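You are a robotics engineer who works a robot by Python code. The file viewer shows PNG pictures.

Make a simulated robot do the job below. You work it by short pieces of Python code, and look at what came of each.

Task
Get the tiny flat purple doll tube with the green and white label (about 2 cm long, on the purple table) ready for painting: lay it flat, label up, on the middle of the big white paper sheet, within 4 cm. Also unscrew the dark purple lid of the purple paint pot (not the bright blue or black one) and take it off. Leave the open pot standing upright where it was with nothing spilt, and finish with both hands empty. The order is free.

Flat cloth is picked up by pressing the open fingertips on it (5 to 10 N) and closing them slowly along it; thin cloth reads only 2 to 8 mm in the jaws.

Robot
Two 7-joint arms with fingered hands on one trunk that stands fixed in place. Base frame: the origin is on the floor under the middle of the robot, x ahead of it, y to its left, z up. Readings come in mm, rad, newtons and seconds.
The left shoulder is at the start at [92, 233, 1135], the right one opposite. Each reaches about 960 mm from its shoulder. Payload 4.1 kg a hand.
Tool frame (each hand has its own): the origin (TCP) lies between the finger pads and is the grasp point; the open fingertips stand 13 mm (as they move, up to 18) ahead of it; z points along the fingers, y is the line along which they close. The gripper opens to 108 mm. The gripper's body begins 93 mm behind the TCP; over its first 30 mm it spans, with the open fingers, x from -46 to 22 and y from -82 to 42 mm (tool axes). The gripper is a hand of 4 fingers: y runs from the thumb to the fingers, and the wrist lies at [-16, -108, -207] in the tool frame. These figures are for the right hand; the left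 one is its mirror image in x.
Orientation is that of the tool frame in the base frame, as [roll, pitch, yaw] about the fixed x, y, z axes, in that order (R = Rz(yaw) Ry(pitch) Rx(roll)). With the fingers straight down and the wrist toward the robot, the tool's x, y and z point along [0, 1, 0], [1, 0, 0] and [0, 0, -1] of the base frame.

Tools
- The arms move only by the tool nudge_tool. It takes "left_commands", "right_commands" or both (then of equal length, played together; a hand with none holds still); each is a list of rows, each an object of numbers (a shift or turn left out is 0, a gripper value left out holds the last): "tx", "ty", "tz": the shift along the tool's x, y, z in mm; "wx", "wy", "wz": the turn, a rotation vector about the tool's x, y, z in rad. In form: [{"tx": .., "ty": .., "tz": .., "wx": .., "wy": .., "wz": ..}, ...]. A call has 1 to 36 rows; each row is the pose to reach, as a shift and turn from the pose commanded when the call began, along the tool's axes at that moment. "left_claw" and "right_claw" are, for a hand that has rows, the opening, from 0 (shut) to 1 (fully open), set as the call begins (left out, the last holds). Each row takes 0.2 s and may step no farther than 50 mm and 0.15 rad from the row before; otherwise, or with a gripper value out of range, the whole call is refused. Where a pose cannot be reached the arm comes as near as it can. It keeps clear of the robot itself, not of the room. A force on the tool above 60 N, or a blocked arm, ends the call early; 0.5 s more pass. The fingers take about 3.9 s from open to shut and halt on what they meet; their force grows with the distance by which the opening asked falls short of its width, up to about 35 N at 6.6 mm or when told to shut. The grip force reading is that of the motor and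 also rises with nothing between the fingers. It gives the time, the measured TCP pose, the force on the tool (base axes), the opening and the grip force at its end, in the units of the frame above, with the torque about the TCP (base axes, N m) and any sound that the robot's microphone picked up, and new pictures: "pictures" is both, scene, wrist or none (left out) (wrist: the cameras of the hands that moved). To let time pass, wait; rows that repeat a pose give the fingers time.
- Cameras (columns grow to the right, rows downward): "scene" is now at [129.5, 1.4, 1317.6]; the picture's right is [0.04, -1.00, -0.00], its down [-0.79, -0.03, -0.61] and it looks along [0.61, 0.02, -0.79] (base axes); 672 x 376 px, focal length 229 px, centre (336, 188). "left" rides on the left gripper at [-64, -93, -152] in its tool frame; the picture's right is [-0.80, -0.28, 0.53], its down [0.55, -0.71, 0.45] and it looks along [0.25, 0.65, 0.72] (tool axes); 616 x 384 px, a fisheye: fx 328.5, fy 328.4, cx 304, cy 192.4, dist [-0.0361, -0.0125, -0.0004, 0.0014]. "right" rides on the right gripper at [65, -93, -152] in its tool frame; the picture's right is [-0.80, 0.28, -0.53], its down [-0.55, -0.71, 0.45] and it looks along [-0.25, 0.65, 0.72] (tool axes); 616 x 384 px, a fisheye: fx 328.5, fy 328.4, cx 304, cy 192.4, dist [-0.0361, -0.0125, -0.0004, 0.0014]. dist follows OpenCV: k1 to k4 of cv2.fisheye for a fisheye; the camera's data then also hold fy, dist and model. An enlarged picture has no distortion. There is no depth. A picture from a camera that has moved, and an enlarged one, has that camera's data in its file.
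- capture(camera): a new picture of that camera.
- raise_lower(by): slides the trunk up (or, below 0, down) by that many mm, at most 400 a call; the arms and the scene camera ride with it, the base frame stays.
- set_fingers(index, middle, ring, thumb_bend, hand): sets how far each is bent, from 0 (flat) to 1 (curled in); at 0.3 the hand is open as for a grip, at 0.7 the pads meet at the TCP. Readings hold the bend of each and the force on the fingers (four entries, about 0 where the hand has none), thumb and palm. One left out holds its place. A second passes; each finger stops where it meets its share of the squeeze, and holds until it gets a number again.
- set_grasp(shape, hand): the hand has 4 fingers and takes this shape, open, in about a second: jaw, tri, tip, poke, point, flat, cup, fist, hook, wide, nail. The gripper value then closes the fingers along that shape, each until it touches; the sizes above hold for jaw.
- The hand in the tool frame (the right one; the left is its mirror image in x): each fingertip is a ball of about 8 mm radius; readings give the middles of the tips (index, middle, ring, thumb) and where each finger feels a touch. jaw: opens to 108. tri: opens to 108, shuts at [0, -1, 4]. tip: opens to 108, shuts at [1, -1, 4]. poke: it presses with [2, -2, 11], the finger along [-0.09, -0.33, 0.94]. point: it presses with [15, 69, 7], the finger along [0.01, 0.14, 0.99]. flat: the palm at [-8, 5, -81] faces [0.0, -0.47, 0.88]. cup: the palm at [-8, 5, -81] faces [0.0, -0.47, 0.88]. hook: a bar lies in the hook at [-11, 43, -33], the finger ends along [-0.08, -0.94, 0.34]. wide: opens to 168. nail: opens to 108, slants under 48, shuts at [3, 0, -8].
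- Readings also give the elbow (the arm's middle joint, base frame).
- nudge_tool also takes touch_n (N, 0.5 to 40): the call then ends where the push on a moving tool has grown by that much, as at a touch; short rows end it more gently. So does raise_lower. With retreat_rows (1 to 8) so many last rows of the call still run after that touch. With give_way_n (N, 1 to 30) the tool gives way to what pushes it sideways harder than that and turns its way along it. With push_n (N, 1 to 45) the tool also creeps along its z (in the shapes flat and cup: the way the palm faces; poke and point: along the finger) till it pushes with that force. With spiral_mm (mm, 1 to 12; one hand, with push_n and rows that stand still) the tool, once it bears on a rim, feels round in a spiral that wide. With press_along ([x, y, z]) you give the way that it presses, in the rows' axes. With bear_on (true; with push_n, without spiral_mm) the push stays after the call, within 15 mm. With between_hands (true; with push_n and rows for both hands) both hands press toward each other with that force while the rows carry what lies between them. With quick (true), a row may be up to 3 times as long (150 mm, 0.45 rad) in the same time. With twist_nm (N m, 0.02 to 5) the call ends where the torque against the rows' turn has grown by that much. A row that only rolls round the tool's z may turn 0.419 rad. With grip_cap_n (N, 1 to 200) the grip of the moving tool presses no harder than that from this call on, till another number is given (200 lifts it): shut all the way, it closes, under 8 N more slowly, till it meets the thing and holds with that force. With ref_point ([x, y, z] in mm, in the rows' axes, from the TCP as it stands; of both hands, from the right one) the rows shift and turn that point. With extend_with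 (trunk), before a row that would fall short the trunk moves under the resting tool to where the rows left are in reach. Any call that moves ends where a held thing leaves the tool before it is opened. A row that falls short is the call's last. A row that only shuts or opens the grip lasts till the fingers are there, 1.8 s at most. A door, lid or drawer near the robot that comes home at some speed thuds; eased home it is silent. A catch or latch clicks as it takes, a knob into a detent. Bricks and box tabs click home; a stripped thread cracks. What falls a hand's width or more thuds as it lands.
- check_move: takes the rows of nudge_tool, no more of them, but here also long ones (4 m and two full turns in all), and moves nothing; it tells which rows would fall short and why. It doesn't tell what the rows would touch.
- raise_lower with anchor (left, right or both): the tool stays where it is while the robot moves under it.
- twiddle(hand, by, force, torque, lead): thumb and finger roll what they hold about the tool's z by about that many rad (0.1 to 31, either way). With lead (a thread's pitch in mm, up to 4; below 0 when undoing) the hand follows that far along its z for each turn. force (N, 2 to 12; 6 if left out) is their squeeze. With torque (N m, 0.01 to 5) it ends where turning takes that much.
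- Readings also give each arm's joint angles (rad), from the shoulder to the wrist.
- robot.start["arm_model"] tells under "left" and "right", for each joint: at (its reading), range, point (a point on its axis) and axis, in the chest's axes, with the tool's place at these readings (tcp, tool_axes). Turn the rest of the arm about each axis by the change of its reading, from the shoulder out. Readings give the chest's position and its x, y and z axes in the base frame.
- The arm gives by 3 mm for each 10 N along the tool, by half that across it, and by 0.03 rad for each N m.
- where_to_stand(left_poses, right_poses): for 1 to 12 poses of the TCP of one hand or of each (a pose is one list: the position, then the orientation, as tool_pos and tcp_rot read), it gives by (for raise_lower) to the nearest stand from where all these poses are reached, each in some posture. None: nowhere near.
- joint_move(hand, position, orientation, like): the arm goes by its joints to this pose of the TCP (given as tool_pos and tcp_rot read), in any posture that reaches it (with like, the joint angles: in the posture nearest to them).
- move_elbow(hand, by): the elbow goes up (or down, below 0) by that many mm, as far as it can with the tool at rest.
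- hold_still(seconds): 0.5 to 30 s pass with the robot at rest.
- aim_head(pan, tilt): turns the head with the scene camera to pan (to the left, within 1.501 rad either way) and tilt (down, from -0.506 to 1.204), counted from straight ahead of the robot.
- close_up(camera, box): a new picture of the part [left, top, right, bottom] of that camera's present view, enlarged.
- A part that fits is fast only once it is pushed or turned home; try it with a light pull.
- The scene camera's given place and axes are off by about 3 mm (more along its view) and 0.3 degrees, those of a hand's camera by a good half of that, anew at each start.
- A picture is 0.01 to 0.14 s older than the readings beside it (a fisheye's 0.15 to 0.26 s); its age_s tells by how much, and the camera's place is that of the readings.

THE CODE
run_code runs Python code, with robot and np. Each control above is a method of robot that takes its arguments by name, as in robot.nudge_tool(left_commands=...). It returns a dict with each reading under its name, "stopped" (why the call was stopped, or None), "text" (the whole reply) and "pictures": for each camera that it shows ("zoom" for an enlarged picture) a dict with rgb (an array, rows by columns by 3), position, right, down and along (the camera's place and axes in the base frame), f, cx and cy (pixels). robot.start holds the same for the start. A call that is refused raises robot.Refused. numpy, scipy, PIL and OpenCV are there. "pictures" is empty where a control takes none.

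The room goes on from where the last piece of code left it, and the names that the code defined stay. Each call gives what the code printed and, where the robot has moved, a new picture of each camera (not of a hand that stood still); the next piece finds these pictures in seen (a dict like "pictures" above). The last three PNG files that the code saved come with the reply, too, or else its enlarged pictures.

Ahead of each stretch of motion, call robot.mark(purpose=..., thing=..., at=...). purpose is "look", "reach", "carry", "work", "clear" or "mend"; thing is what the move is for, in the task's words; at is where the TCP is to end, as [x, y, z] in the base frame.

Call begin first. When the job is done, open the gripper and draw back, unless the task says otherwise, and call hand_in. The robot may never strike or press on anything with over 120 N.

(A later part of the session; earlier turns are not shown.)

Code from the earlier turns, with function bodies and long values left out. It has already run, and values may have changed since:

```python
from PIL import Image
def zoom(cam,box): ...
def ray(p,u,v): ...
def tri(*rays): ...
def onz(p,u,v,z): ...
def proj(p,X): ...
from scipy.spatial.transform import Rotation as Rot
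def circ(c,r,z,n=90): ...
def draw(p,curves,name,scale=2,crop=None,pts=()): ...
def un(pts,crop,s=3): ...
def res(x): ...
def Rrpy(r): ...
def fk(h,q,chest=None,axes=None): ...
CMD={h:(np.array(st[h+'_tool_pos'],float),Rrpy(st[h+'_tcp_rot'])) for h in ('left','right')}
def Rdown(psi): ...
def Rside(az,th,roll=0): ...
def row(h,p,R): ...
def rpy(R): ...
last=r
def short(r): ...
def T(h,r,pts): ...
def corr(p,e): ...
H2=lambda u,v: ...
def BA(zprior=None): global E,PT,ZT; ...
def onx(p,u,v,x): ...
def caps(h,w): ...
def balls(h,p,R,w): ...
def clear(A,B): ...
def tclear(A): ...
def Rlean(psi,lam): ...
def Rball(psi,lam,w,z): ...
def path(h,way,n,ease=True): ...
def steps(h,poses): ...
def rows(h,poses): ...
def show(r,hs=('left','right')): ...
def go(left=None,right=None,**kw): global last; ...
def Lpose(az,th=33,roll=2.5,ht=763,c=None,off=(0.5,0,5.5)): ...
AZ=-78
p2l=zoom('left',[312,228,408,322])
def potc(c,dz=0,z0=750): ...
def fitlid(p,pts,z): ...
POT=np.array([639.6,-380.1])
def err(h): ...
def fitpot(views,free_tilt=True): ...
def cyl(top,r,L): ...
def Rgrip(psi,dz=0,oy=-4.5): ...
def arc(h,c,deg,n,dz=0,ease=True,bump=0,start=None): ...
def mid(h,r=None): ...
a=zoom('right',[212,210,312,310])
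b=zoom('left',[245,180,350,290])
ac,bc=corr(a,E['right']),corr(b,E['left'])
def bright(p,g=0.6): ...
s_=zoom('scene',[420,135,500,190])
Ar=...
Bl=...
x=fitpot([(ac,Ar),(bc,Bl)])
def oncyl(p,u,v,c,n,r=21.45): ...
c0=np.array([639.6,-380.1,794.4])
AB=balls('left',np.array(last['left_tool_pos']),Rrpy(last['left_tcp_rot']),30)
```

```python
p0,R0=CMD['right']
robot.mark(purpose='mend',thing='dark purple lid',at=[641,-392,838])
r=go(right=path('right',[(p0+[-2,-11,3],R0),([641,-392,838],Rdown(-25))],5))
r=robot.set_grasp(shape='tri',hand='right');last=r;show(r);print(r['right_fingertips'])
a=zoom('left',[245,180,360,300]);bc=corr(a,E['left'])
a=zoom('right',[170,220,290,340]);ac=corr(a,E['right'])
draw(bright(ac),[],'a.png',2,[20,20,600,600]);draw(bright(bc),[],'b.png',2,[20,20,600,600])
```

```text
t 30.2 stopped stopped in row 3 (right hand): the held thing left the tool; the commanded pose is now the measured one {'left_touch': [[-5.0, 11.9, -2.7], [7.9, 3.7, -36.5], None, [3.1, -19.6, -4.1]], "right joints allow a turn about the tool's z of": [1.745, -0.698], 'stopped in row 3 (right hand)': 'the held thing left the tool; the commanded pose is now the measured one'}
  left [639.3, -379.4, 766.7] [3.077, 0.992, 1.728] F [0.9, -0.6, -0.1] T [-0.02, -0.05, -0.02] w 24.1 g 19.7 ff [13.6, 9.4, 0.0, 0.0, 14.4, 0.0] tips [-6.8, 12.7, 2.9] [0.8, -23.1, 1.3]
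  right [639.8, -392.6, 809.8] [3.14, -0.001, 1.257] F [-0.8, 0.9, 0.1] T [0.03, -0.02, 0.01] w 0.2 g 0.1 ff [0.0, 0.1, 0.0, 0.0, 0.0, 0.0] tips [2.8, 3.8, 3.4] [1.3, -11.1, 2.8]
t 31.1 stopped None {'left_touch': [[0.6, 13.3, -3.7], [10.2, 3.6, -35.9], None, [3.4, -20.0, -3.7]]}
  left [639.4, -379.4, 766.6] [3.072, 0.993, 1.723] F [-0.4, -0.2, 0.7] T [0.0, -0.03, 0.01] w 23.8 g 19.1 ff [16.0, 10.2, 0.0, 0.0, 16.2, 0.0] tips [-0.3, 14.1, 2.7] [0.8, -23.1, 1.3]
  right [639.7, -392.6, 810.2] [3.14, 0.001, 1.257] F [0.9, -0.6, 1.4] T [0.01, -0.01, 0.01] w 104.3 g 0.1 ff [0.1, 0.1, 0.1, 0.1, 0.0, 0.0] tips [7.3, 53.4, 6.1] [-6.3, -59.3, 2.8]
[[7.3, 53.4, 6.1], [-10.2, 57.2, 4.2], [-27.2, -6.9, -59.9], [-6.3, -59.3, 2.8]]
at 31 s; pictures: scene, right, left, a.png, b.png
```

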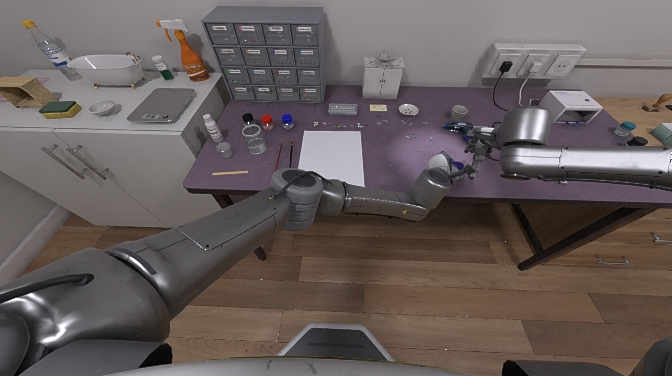

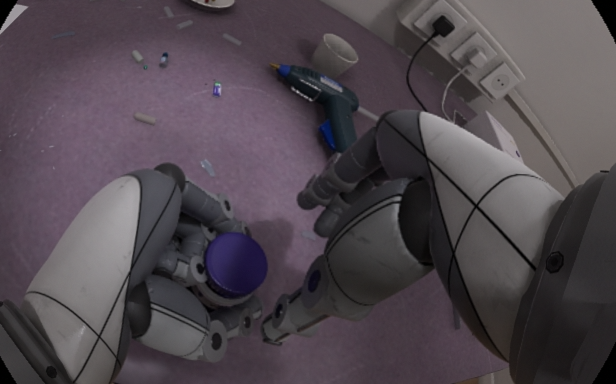

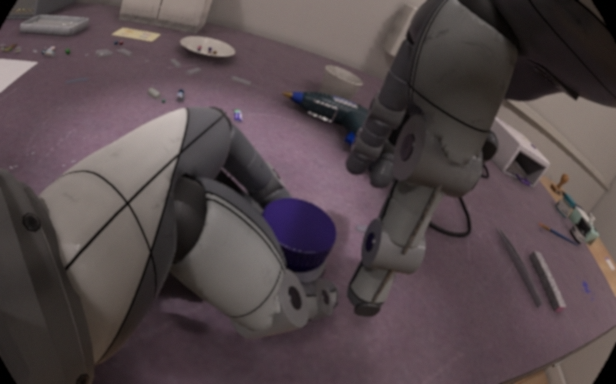

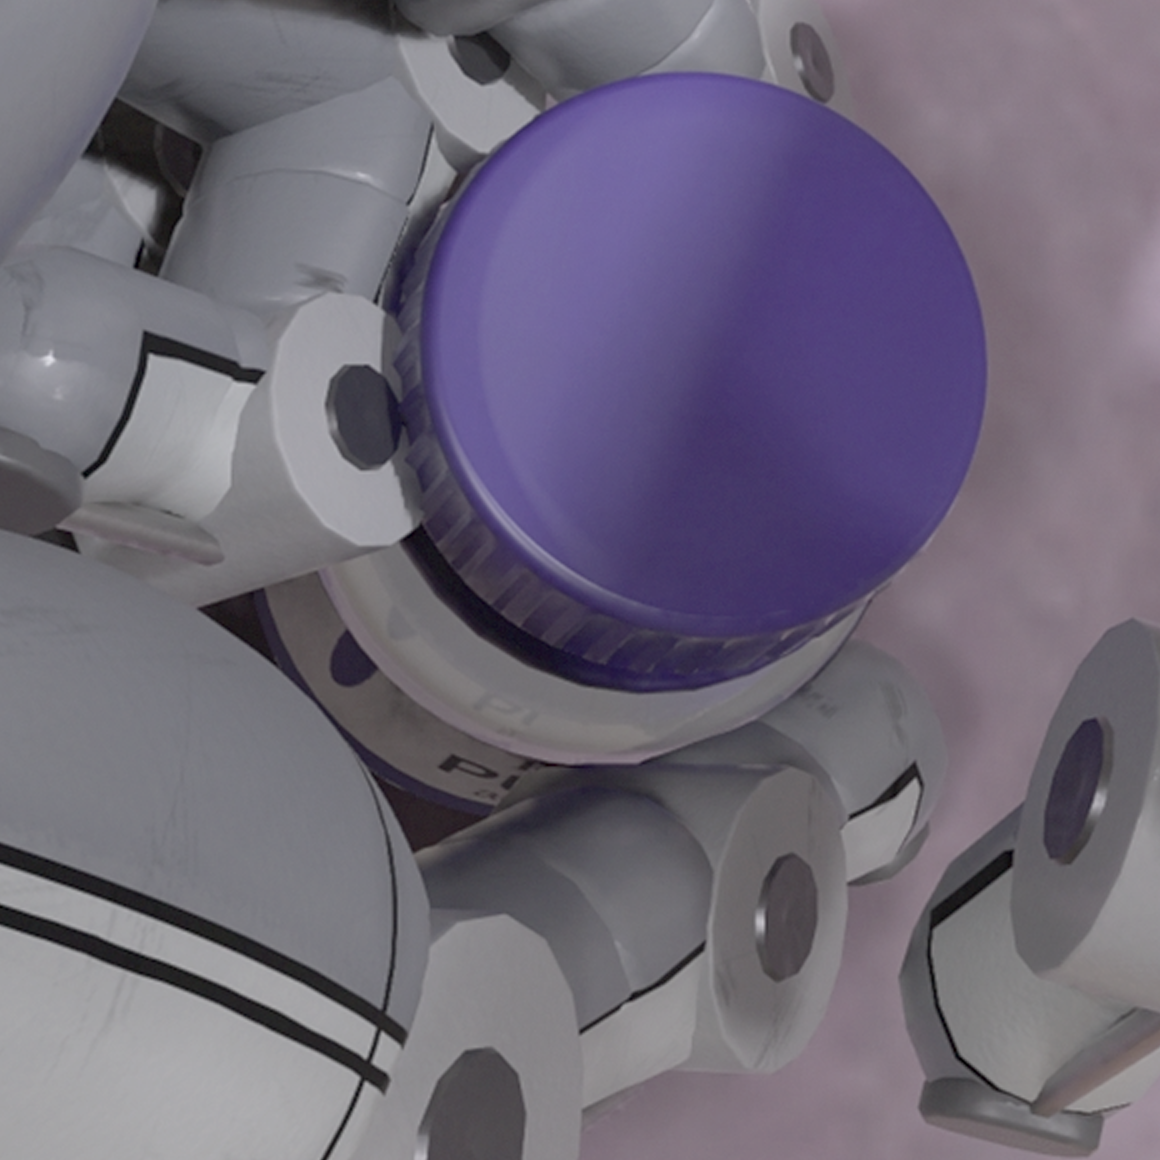

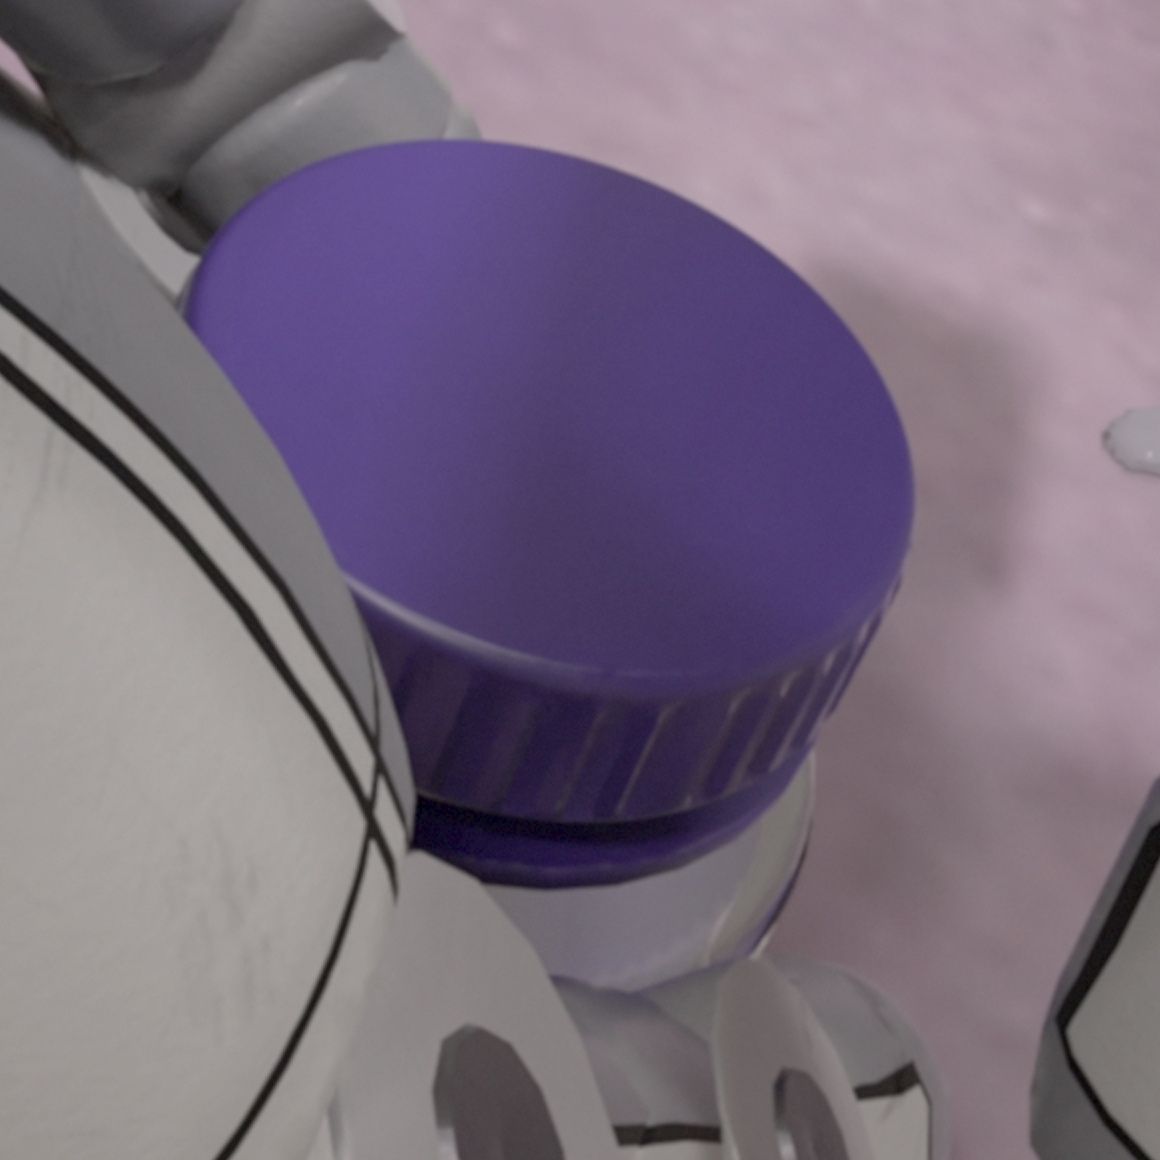

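```python
Ar={'top':un([(690,71),(590,92),(490,160),(432,270),(425,400),(470,520),(570,608),(700,640),(830,615),(935,535),(986,380),(965,250),(890,145),(790,88)],(20,20),2),
    'lt':un([(325,585),(380,675),(460,735),(560,765),(700,750),(820,665)],(20,20),2)}
Bl={'top':un([(440,139),(320,160),(225,228),(190,315),(580,162),(720,222),(840,325),(913,490),(880,610),(780,675),(640,693),(490,668),(380,610)],(20,20),2),
    'lb':un([(420,797),(570,823),(700,805),(790,760)],(20,20),2),
    'lt':un([(620,995),(720,972),(790,890)],(20,20),2)}
x=fitpot([(ac,Ar),(bc,Bl)]);fitpot([(bc,Bl)])
print(T('left',last,[t for t in last['left_touch'] if t]),last['left_bend'])
print('drip',oncyl(ac,*un([(340,683)],(20,20),2)[0],x[:3],[x[3],x[4],1]))
def potc3(x):
    n=np.array([x[3],x[4],1.]);n/=np.linalg.norm(n);Q=Rot.align_vectors([n],[[0,0,1]])[0].as_matrix()
    return [x[:3]+circ([0,0],r_,dz)@Q.T for r_,dz in ((18.5,0),(18.5,-9.9),(21.45,-23.6),(21.45,-41.5))]
draw(bright(ac),potc3(x),'a.png',2,[20,20,600,600]);draw(bright(bc),potc3(x),'b.png',2,[20,20,600,600])
```

```text
[ 633.844 -361.141  795.698    0.006    0.061   18.613] 0.425015261720443
[ 635.59  -361.696  793.933    0.007    0.064   18.817] 0.35984599645664084
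[[ 651.624 -373.282  768.618]
 [ 635.057 -343.867  777.753]
 [ 618.851 -378.724  765.008]] [0.66, 1.0, 1.0, 0.56]
drip (np.float64(141.45479585027522), np.float64(-30.48907376090282))
at 31 s; pictures: a.png, b.png
```

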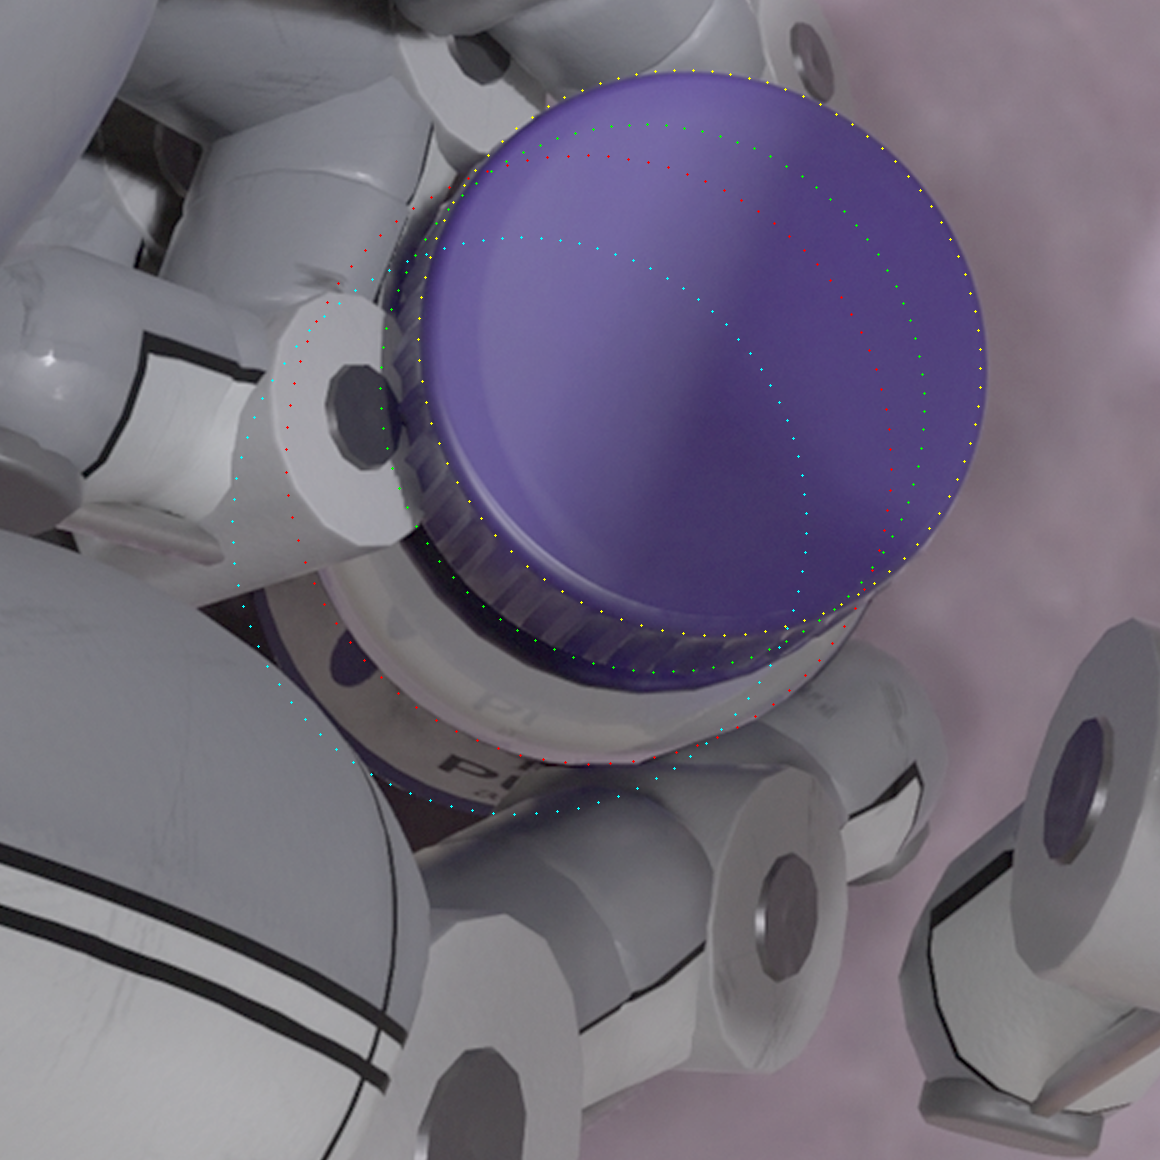

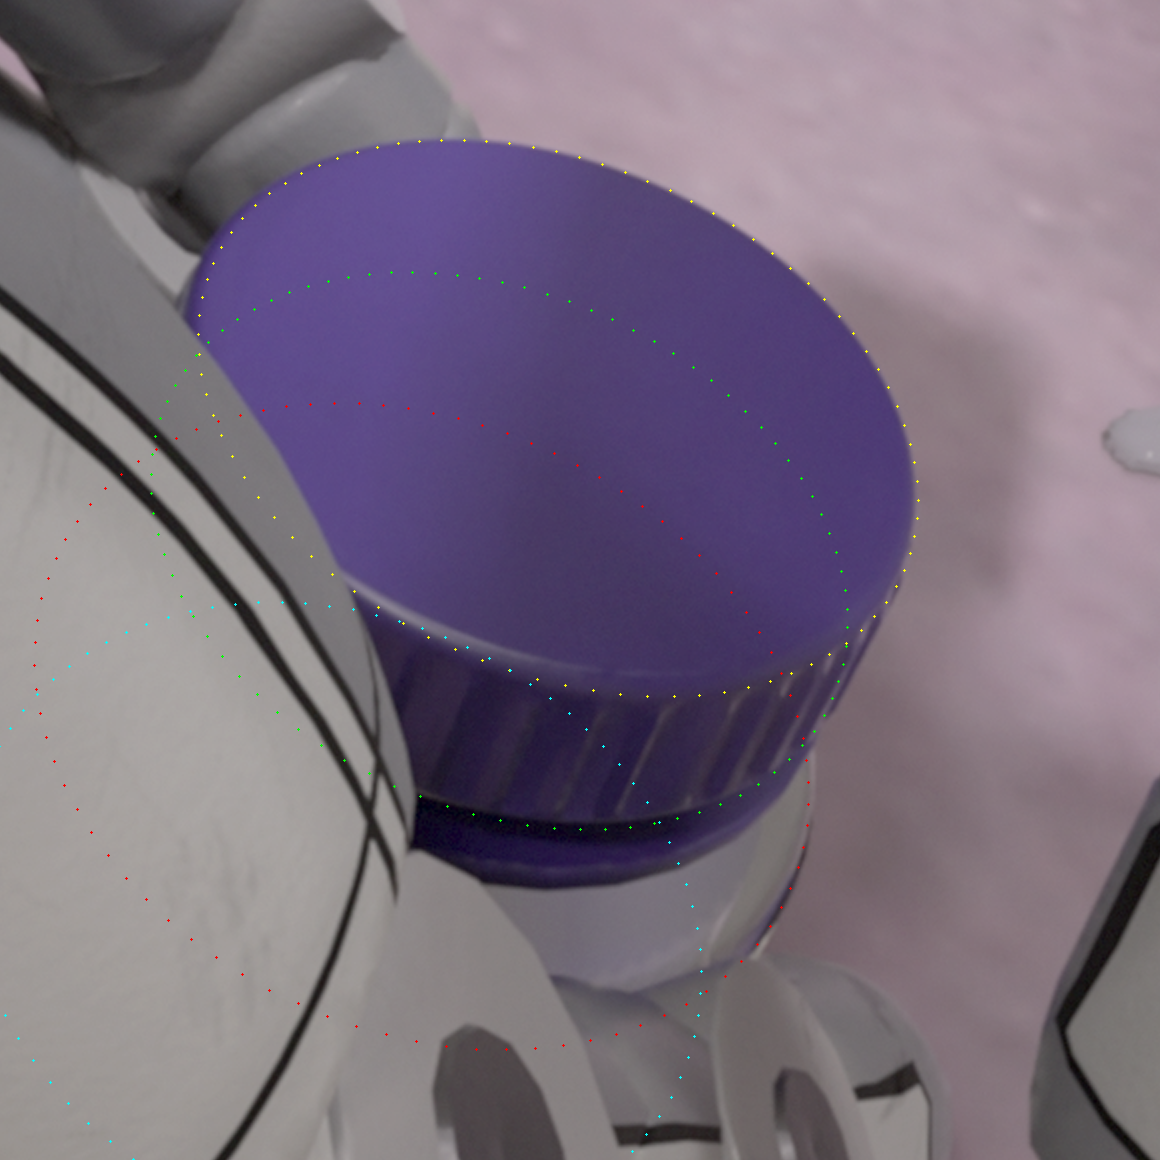

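```python
p0,R0=CMD['left']
d=np.array([*(POT-[633.6,-363.8]),0])
L=path('left',[(p0+d*0.5+[0,0,0.5],R0),(p0+d+[0,0,-0.8],R0)],7)
Rr=path('right',[([641,-394,826],Rdown(-25)),([*(POT+[2,-4]),828],Rdown(-45))],7)
ws=np.linspace(100,65,7)
print([clear(balls('left',*a,30),balls('right',*b,w)) for a,b,w in zip(L,Rr,ws)])
robot.mark(purpose='mend',thing='purple paint pot',at=[float(v) for v in L[-1][0]])
r=go(L,Rr,right_claw=0.49)
print(r['right_fingertips'],mid('left'),err('left'))
```

```text
[(15.9, 'tmcp', 'ttip'), (15.7, 'tmeta', 'ttip'), (10.4, 'tmeta', 'ttip'), (5.1, 'tmeta', 'ttip'), (1.1, 'tmeta', 'ttip'), (-1.4, 'tmeta', 'ttip'), (-2.4, 'tmeta', 'ttip')]
t 33.0 stopped None {'left_touch': [[1.2, 12.1, -4.1], [10.7, 4.1, -35.1], None, [3.3, -19.8, -4.0]], "left joints allow a turn about the tool's z of": [0.349, -0.524], "right joints allow a turn about the tool's z of": [1.396, -1.222]}
  left [644.5, -395.3, 766.2] [3.067, 0.989, 1.722] F [-1.0, 0.5, 1.3] T [0.05, 0.02, 0.02] w 23.8 g 19.8 ff [15.6, 10.9, 0.0, 0.0, 15.5, 0.1] tips [-0.3, 14.1, 2.7] [0.8, -23.1, 1.3]
  right [640.6, -384.3, 829.2] [3.139, -0.005, 0.783] F [0.4, 0.4, -0.8] T [0.02, 0.0, -0.01] w 51.5 g 0.0 ff [0.0, 0.0, 0.1, 0.0, 0.1, 0.0] tips [8.8, 33.9, 4.3] [-2.4, -34.0, 2.9]
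[[8.8, 33.9, 4.3], [-8.5, 34.5, 3.6], [-27.2, -6.9, -59.9], [-2.4, -34.0, 2.9]] [ 640.484 -397.742  764.711] [1.521 1.985 1.327]
at 33 s; pictures: scene, right, left
```

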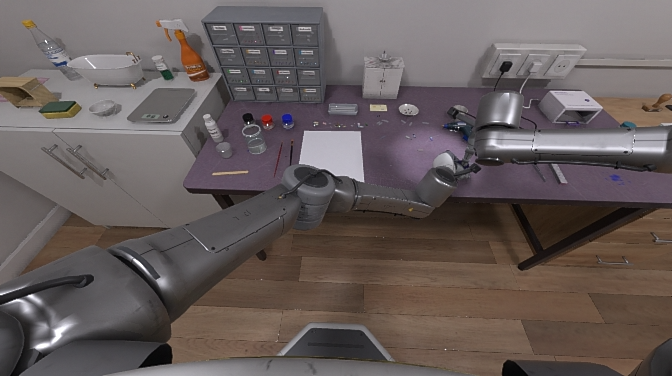

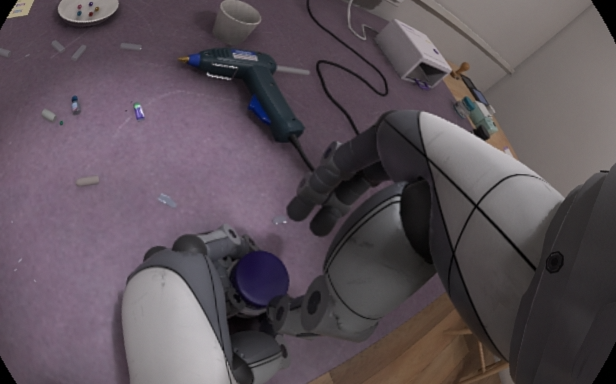

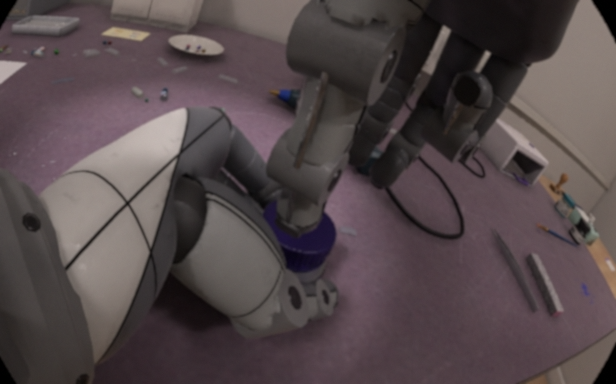

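```python
p0,R0=CMD['left']
dL=np.array([np.cos(np.radians(AZ)),np.sin(np.radians(AZ)),0]);yL=np.array([-dL[1],dL[0],0])
L=[(p0-dL*s+np.array([0,0,-1.8])*s/13,R0) for s in (0.5,1.5,3,4,6,9,12,13)]
robot.mark(purpose='mend',thing='purple paint pot',at=[float(v) for v in L[-1][0]])
r=go(L,left_claw=0.52)
print(r['left_fingertips'],r['left_bend'],mid('left'),err('left'))
bc=corr(zoom('left',[260,190,380,310]),E['left']);ac=corr(zoom('right',[200,220,320,340]),E['right'])
x=np.array([*POT,794.4,0,0])
draw(bright(ac),potc3(x),'a.png',2,[20,20,600,600]);draw(bright(bc),potc3(x),'b.png',2,[20,20,600,600])
```

```text
t 36.2 stopped None {'left_touch': [None, None, None, [9.8, -38.0, 11.8]], "left joints allow a turn about the tool's z of": [0.349, -0.698]}
  left [640.7, -383.1, 765.1] [3.076, 0.993, 1.729] F [0.2, -0.8, 3.7] T [-0.06, 0.15, 0.05] w 56.5 g 0.1 ff [0.1, 0.0, 0.0, 0.0, 4.0, 0.0] tips [0.4, 35.0, 5.5] [2.8, -35.4, 2.5]
  right [640.4, -384.4, 829.0] [3.14, -0.003, 0.786] F [0.1, -0.4, 0.9] T [-0.02, 0.03, 0.03] w 52.3 g 0.1 ff [0.0, 0.0, 0.1, 0.0, 0.1, 0.0] tips [8.8, 33.9, 4.3] [-2.4, -34.0, 2.9]
[[0.4, 35.0, 5.5], [10.0, -4.1, -51.0], [26.5, -6.8, -60.2], [2.8, -35.4, 2.5]] [0.49, 0.93, 0.95, 0.49] [ 641.153 -385.54   761.573] [0.423 1.469 2.027]
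at 36 s; pictures: scene, left, a.png, b.png
```

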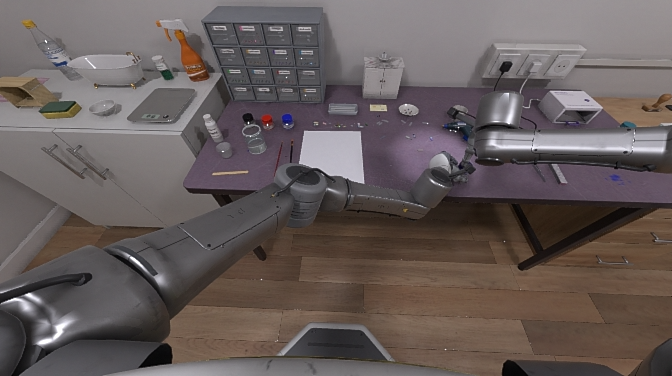

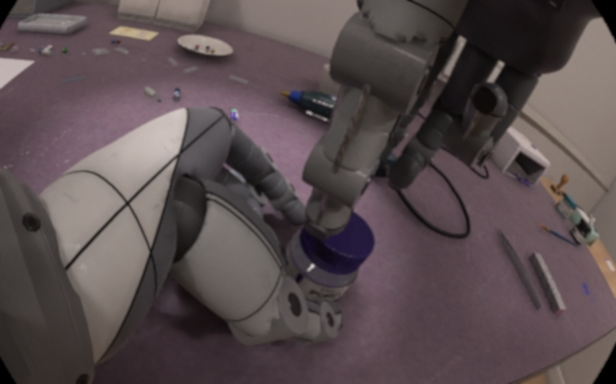

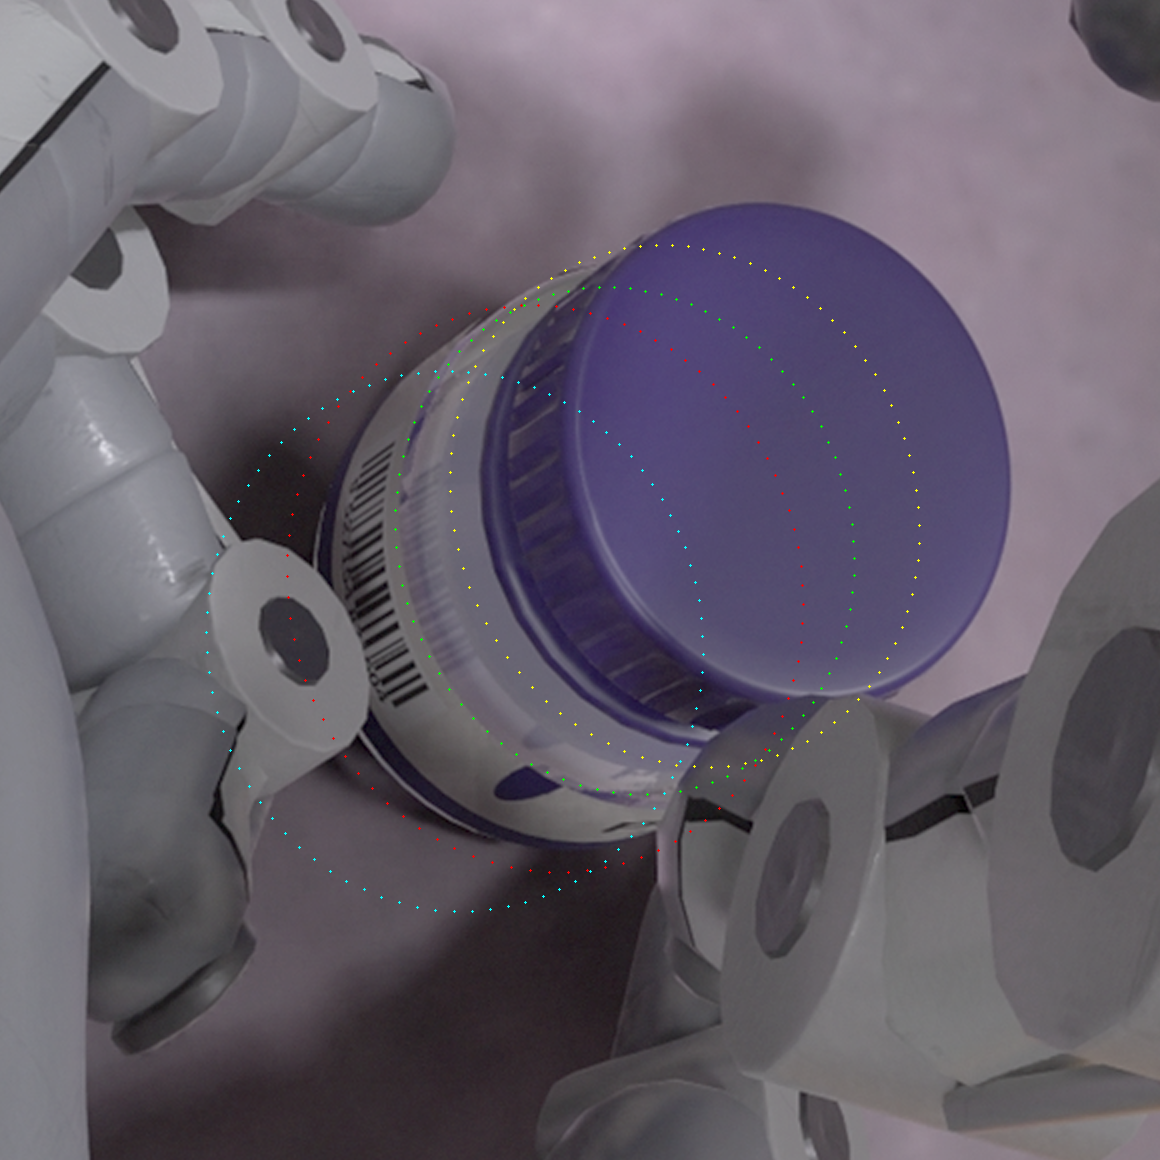

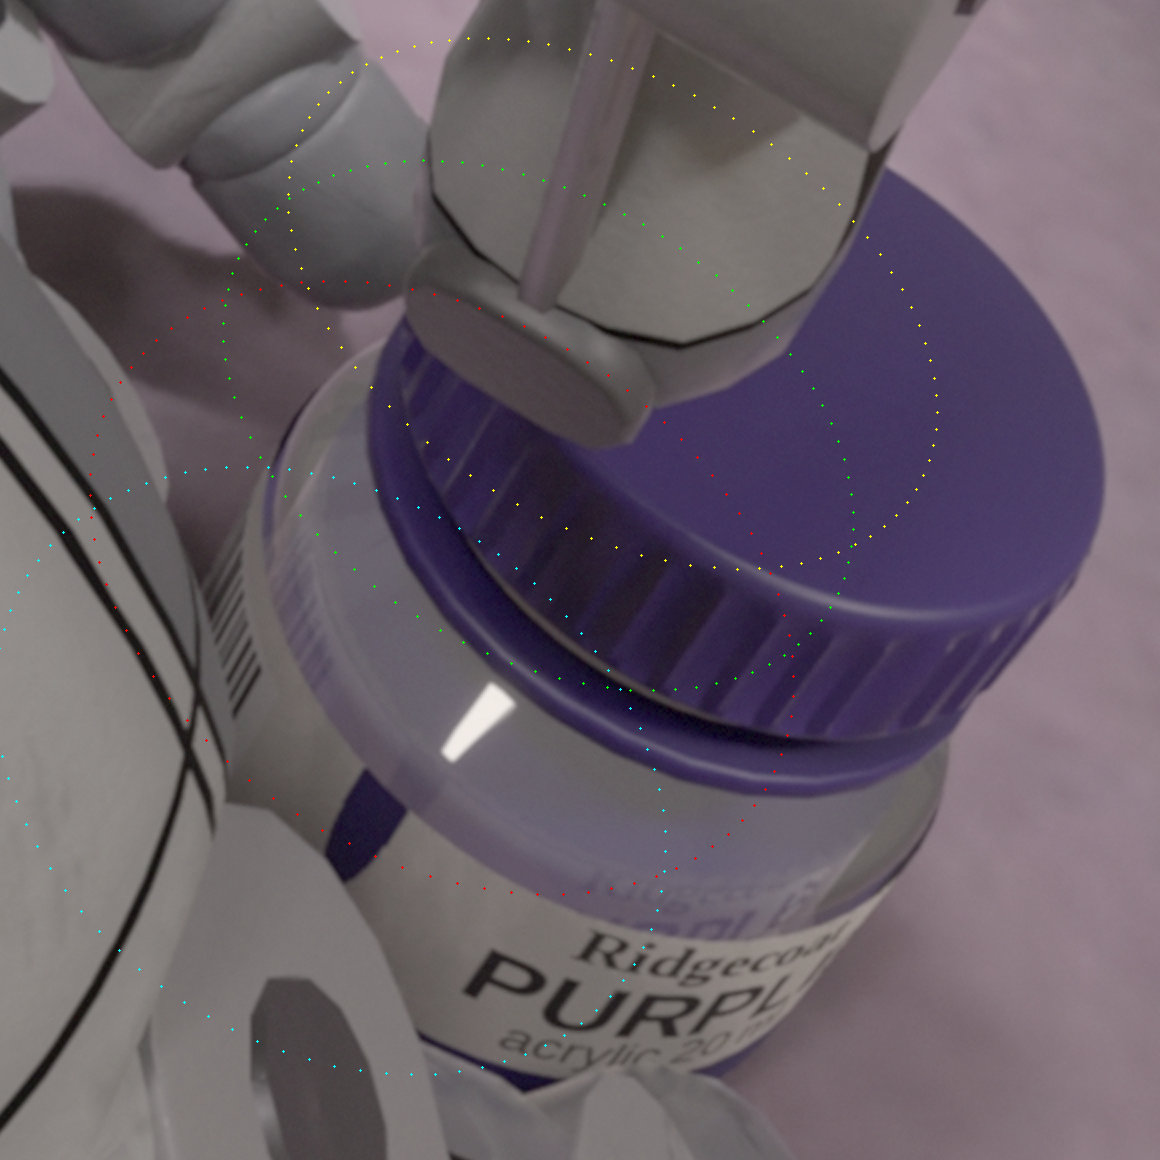

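```python
Ar={'top':un([(760,203),(670,225),(590,305),(565,420),(595,550),(680,655),(800,698),(930,665),(995,570),(1010,460),(970,325),(880,235)],(20,20),2),
    'lb':un([(505,470),(530,590),(600,680),(680,725)],(20,20),2),
    'lt':un([(400,520),(420,630),(480,720),(570,785),(650,802),(420,410)],(20,20),2)}
Bl={'top':un([(890,169),(1000,252),(1075,355),(1104,480),(1070,575),(950,625),(800,600),(640,515)],(20,20),2),
    'lb':un([(405,430),(460,535),(560,635),(680,708),(810,742),(920,735)],(20,20),2),
    'lt':un([(262,540),(290,670),(370,772),(480,862),(600,922),(720,941),(840,918),(920,850)],(20,20),2)}
x=fitpot([(ac,Ar),(bc,Bl)],False)
print('drip',oncyl(ac,*un([(495,793)],(20,20),2)[0],x[:3],[0,0,1]))
m=mid('left');print('pot rel. to tips: along',(x[:3]-m)@dL,'side',(x[:3]-m)@yL)
```

```text
[ 640.711 -391.36   791.747    0.       0.      18.987] 0.5015247896043654
drip (np.float64(131.0889598776657), np.float64(-32.372833998345186))
pot rel. to tips: along 5.6013558046808525 side -1.6416285998817337
at 36 s; pictures: none, as the robot has not moved
```

```python
p0,R0=CMD['left']
tg=p0+dL*10.5+yL*1.8+[0,0,1.8]
print(clear(balls('left',tg+err('left'),R0,56),balls('right',np.array(last['right_tool_pos']),CMD['right'][1],52)))
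robot.mark(purpose='mend',thing='purple paint pot',at=[float(v) for v in tg])
r=go([(p0+dL*3+[0,0,1.8],R0),(p0+dL*7.5+yL+[0,0,1.8],R0),(tg,R0)])
m=mid('left');print('pot rel. to tips: along',(x[:3]-m)@dL,'side',(x[:3]-m)@yL,m)
r=go([CMD['left']],left_claw=0.0,grip_cap_n=28)
print(r['left_fingertips'],r['left_bend'],mid('left'),err('left'))
bc=corr(zoom('left',[260,190,380,310]),E['left']);ac=corr(zoom('right',[200,210,330,340]),E['right'])
draw(bright(ac),potc3(x),'a.png',2,[20,20,600,600]);draw(bright(bc),potc3(x),'b.png',2,[20,20,600,600])
```

```text
(3.1, 'tmeta', 'ttip')
t 37.3 stopped None {'left_touch': [None, None, None, [9.9, -41.5, 11.9]], "left joints allow a turn about the tool's z of": [0.349, -0.524]}
  left [646.9, -391.6, 766.5] [3.076, 0.992, 1.725] F [-1.8, 0.4, 1.2] T [0.01, 0.06, -0.07] w 60.4 g 0.0 ff [0.1, 0.0, 0.0, 0.1, 2.2, 0.0] tips [0.4, 35.0, 5.5] [4.2, -38.1, 4.2]
  right [640.4, -384.4, 829.2] [3.138, -0.001, 0.783] F [-0.5, 0.1, -0.2] T [-0.02, 0.02, 0.0] w 52.3 g 0.1 ff [0.0, 0.0, 0.0, 0.0, 0.1, 0.0] tips [8.8, 33.9, 4.3] [-2.4, -34.0, 2.9]
pot rel. to tips: along -4.327429531018281 side -4.617605458244217 [ 646.128 -394.633  761.872]
t 39.2 stopped None {'left_mean force': [-0.04, 0.2, 0.3], 'left_touch': [[0.5, 14.6, 3.5], None, None, [3.1, -23.2, 0.3]], 'right_mean force': [-0.08, 0.04, -0.35], "left joints allow a turn about the tool's z of": [0.349, -0.524]}
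  left [647.8, -392.8, 766.3] [3.071, 0.992, 1.724] F [-1.0, 0.1, 0.0] T [-0.04, 0.03, -0.05] w 28.9 g 27.8 ff [25.3, 0.1, 0.0, 0.0, 23.9, 0.1] tips [0.8, 19.4, 4.2] [2.2, -28.2, 2.9]
  right [640.5, -384.6, 829.0] [3.14, -0.001, 0.783] F [-0.6, -0.1, 0.3] T [-0.02, 0.01, -0.07] w 52.3 g 0.1 ff [0.1, 0.0, 0.0, 0.1, 0.0, 0.1] tips [8.8, 33.9, 4.3] [-2.4, -34.0, 2.9]
[[0.8, 19.4, 4.2], [9.1, -4.1, -56.5], [26.9, -8.0, -66.6], [2.2, -28.2, 2.9]] [0.62, 0.97, 0.99, 0.55] [ 644.077 -395.807  762.937] [3.58  1.665 1.427]
at 39 s; pictures: scene, left, a.png, b.png
```

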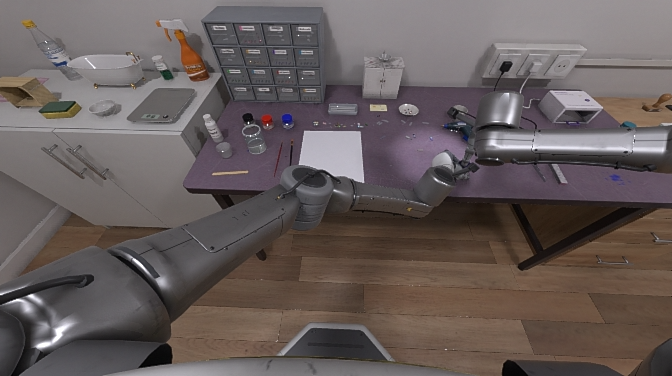

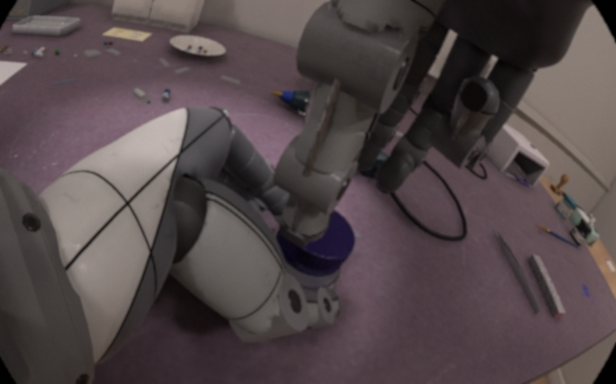

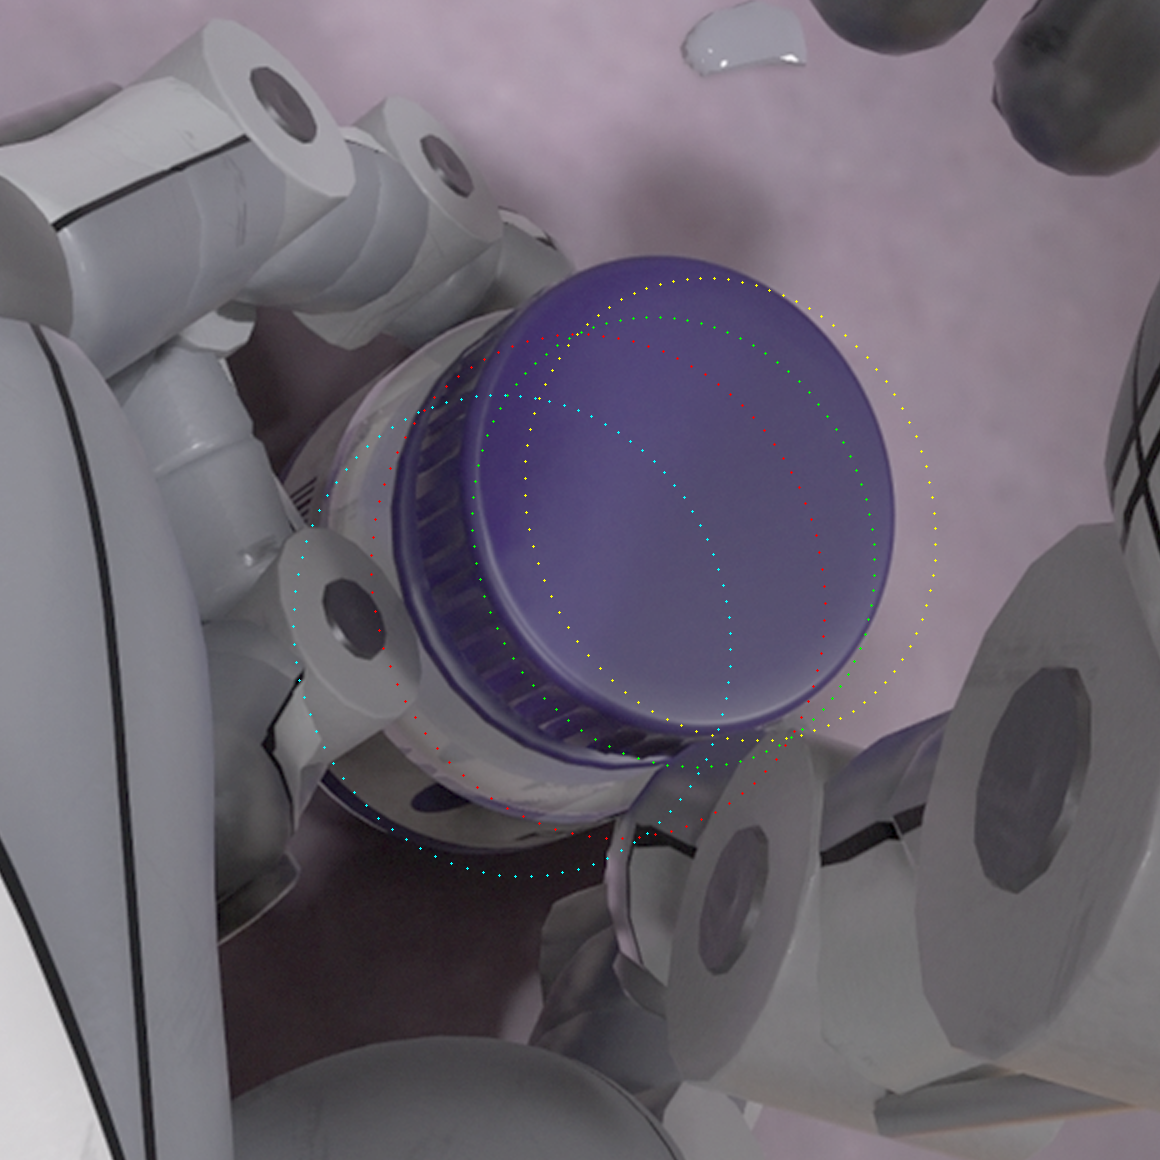

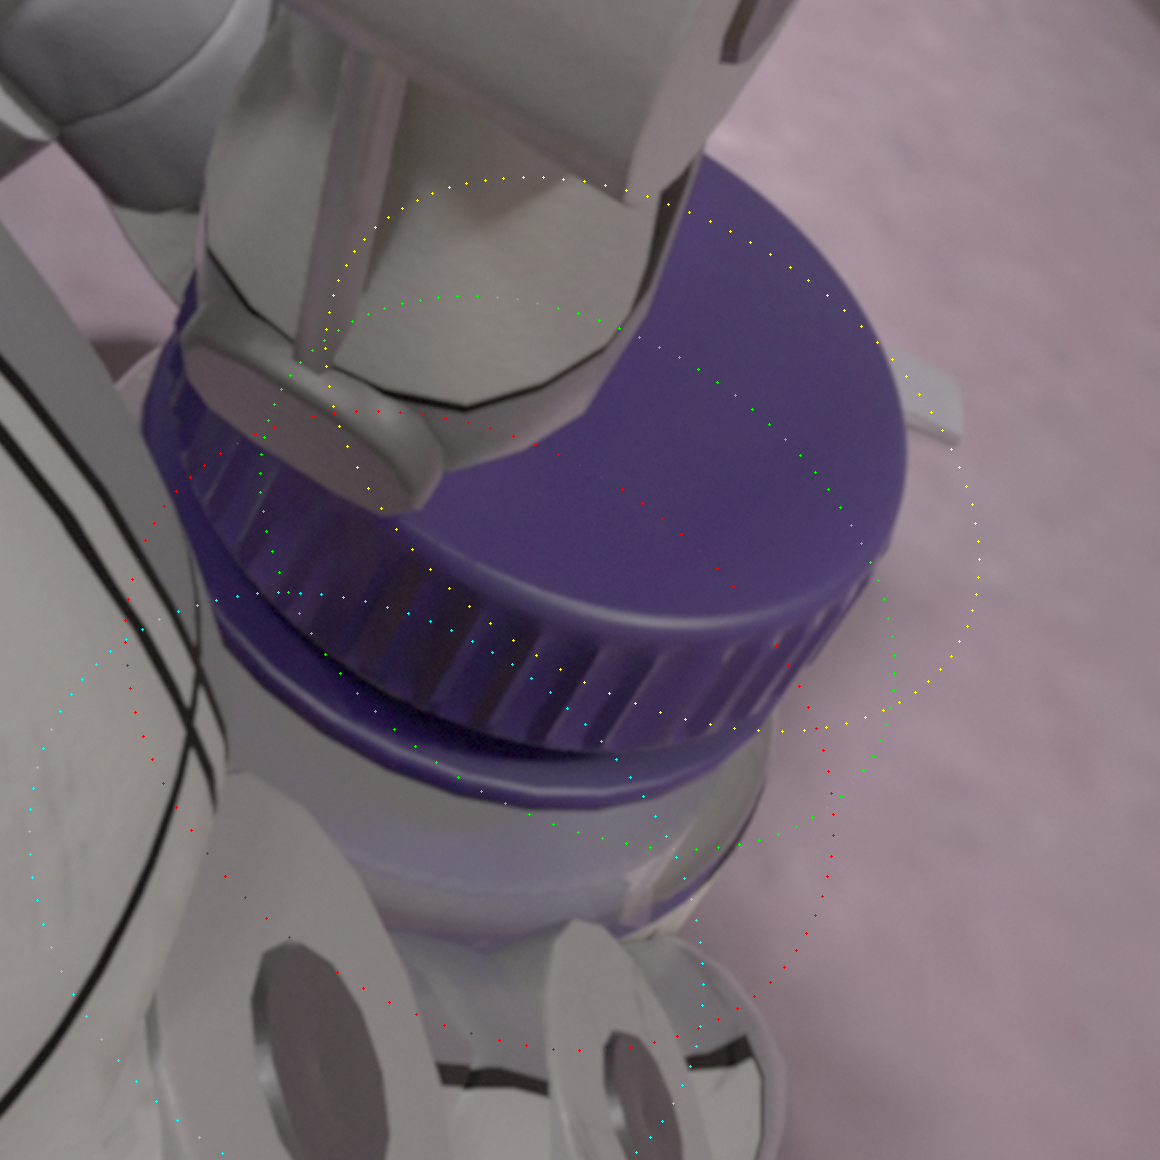

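```python
robot.mark(purpose='mend',thing='purple paint pot',at=[float(v) for v in last['left_tool_pos']])
r=robot.set_fingers(middle=0.9,hand='left');last=r;show(r)
print(r['left_fingertips'],r['left_bend'],r['left_shape'],mid('left'),err('left'))
print(T('left',last,[t for t in last['left_touch'] if t]))
bc=corr(zoom('left',[260,190,380,310]),E['left']);ac=corr(zoom('right',[200,210,330,340]),E['right'])
draw(bright(ac),[],'a.png',2,[20,20,600,600]);draw(bright(bc),[],'b.png',2,[20,20,600,600])
```

```text
t 40.5 stopped None {'left_mean force': [-0.07, 0.36, 0.37], 'left_touch': [[0.7, 14.8, 2.9], [9.6, -3.9, -26.9], None, [2.6, -23.1, 0.6]], 'right_mean force': [0.17, -0.1, -0.13]}
  left [646.6, -392.9, 766.7] [3.074, 0.989, 1.726] F [0.2, 1.1, 1.9] T [0.05, 0.01, 0.01] w 32.1 g 32.3 ff [25.6, 12.5, 0.1, 0.1, 26.6, 0.0] tips [0.8, 19.4, 4.2] [2.2, -28.2, 2.9]
  right [640.4, -384.5, 829.1] [3.14, -0.003, 0.785] F [-0.7, -1.4, -0.5] T [0.0, 0.02, 0.01] w 52.3 g 0.0 ff [0.0, 0.1, 0.0, 0.1, 0.1, 0.0] tips [8.8, 33.9, 4.3] [-2.4, -34.0, 2.9]
[[0.8, 19.4, 4.2], [10.8, -12.6, -51.1], [27.7, -5.7, -67.4], [2.2, -28.2, 2.9]] [0.61, 0.94, 1.0, 0.55] fingers [ 642.868 -395.896  763.337] [2.38  1.565 1.827]
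[[ 661.567 -391.77   765.074]
 [ 636.713 -366.634  773.283]
 [ 623.928 -396.827  763.341]]
at 40 s; pictures: scene, left, a.png, b.png
```

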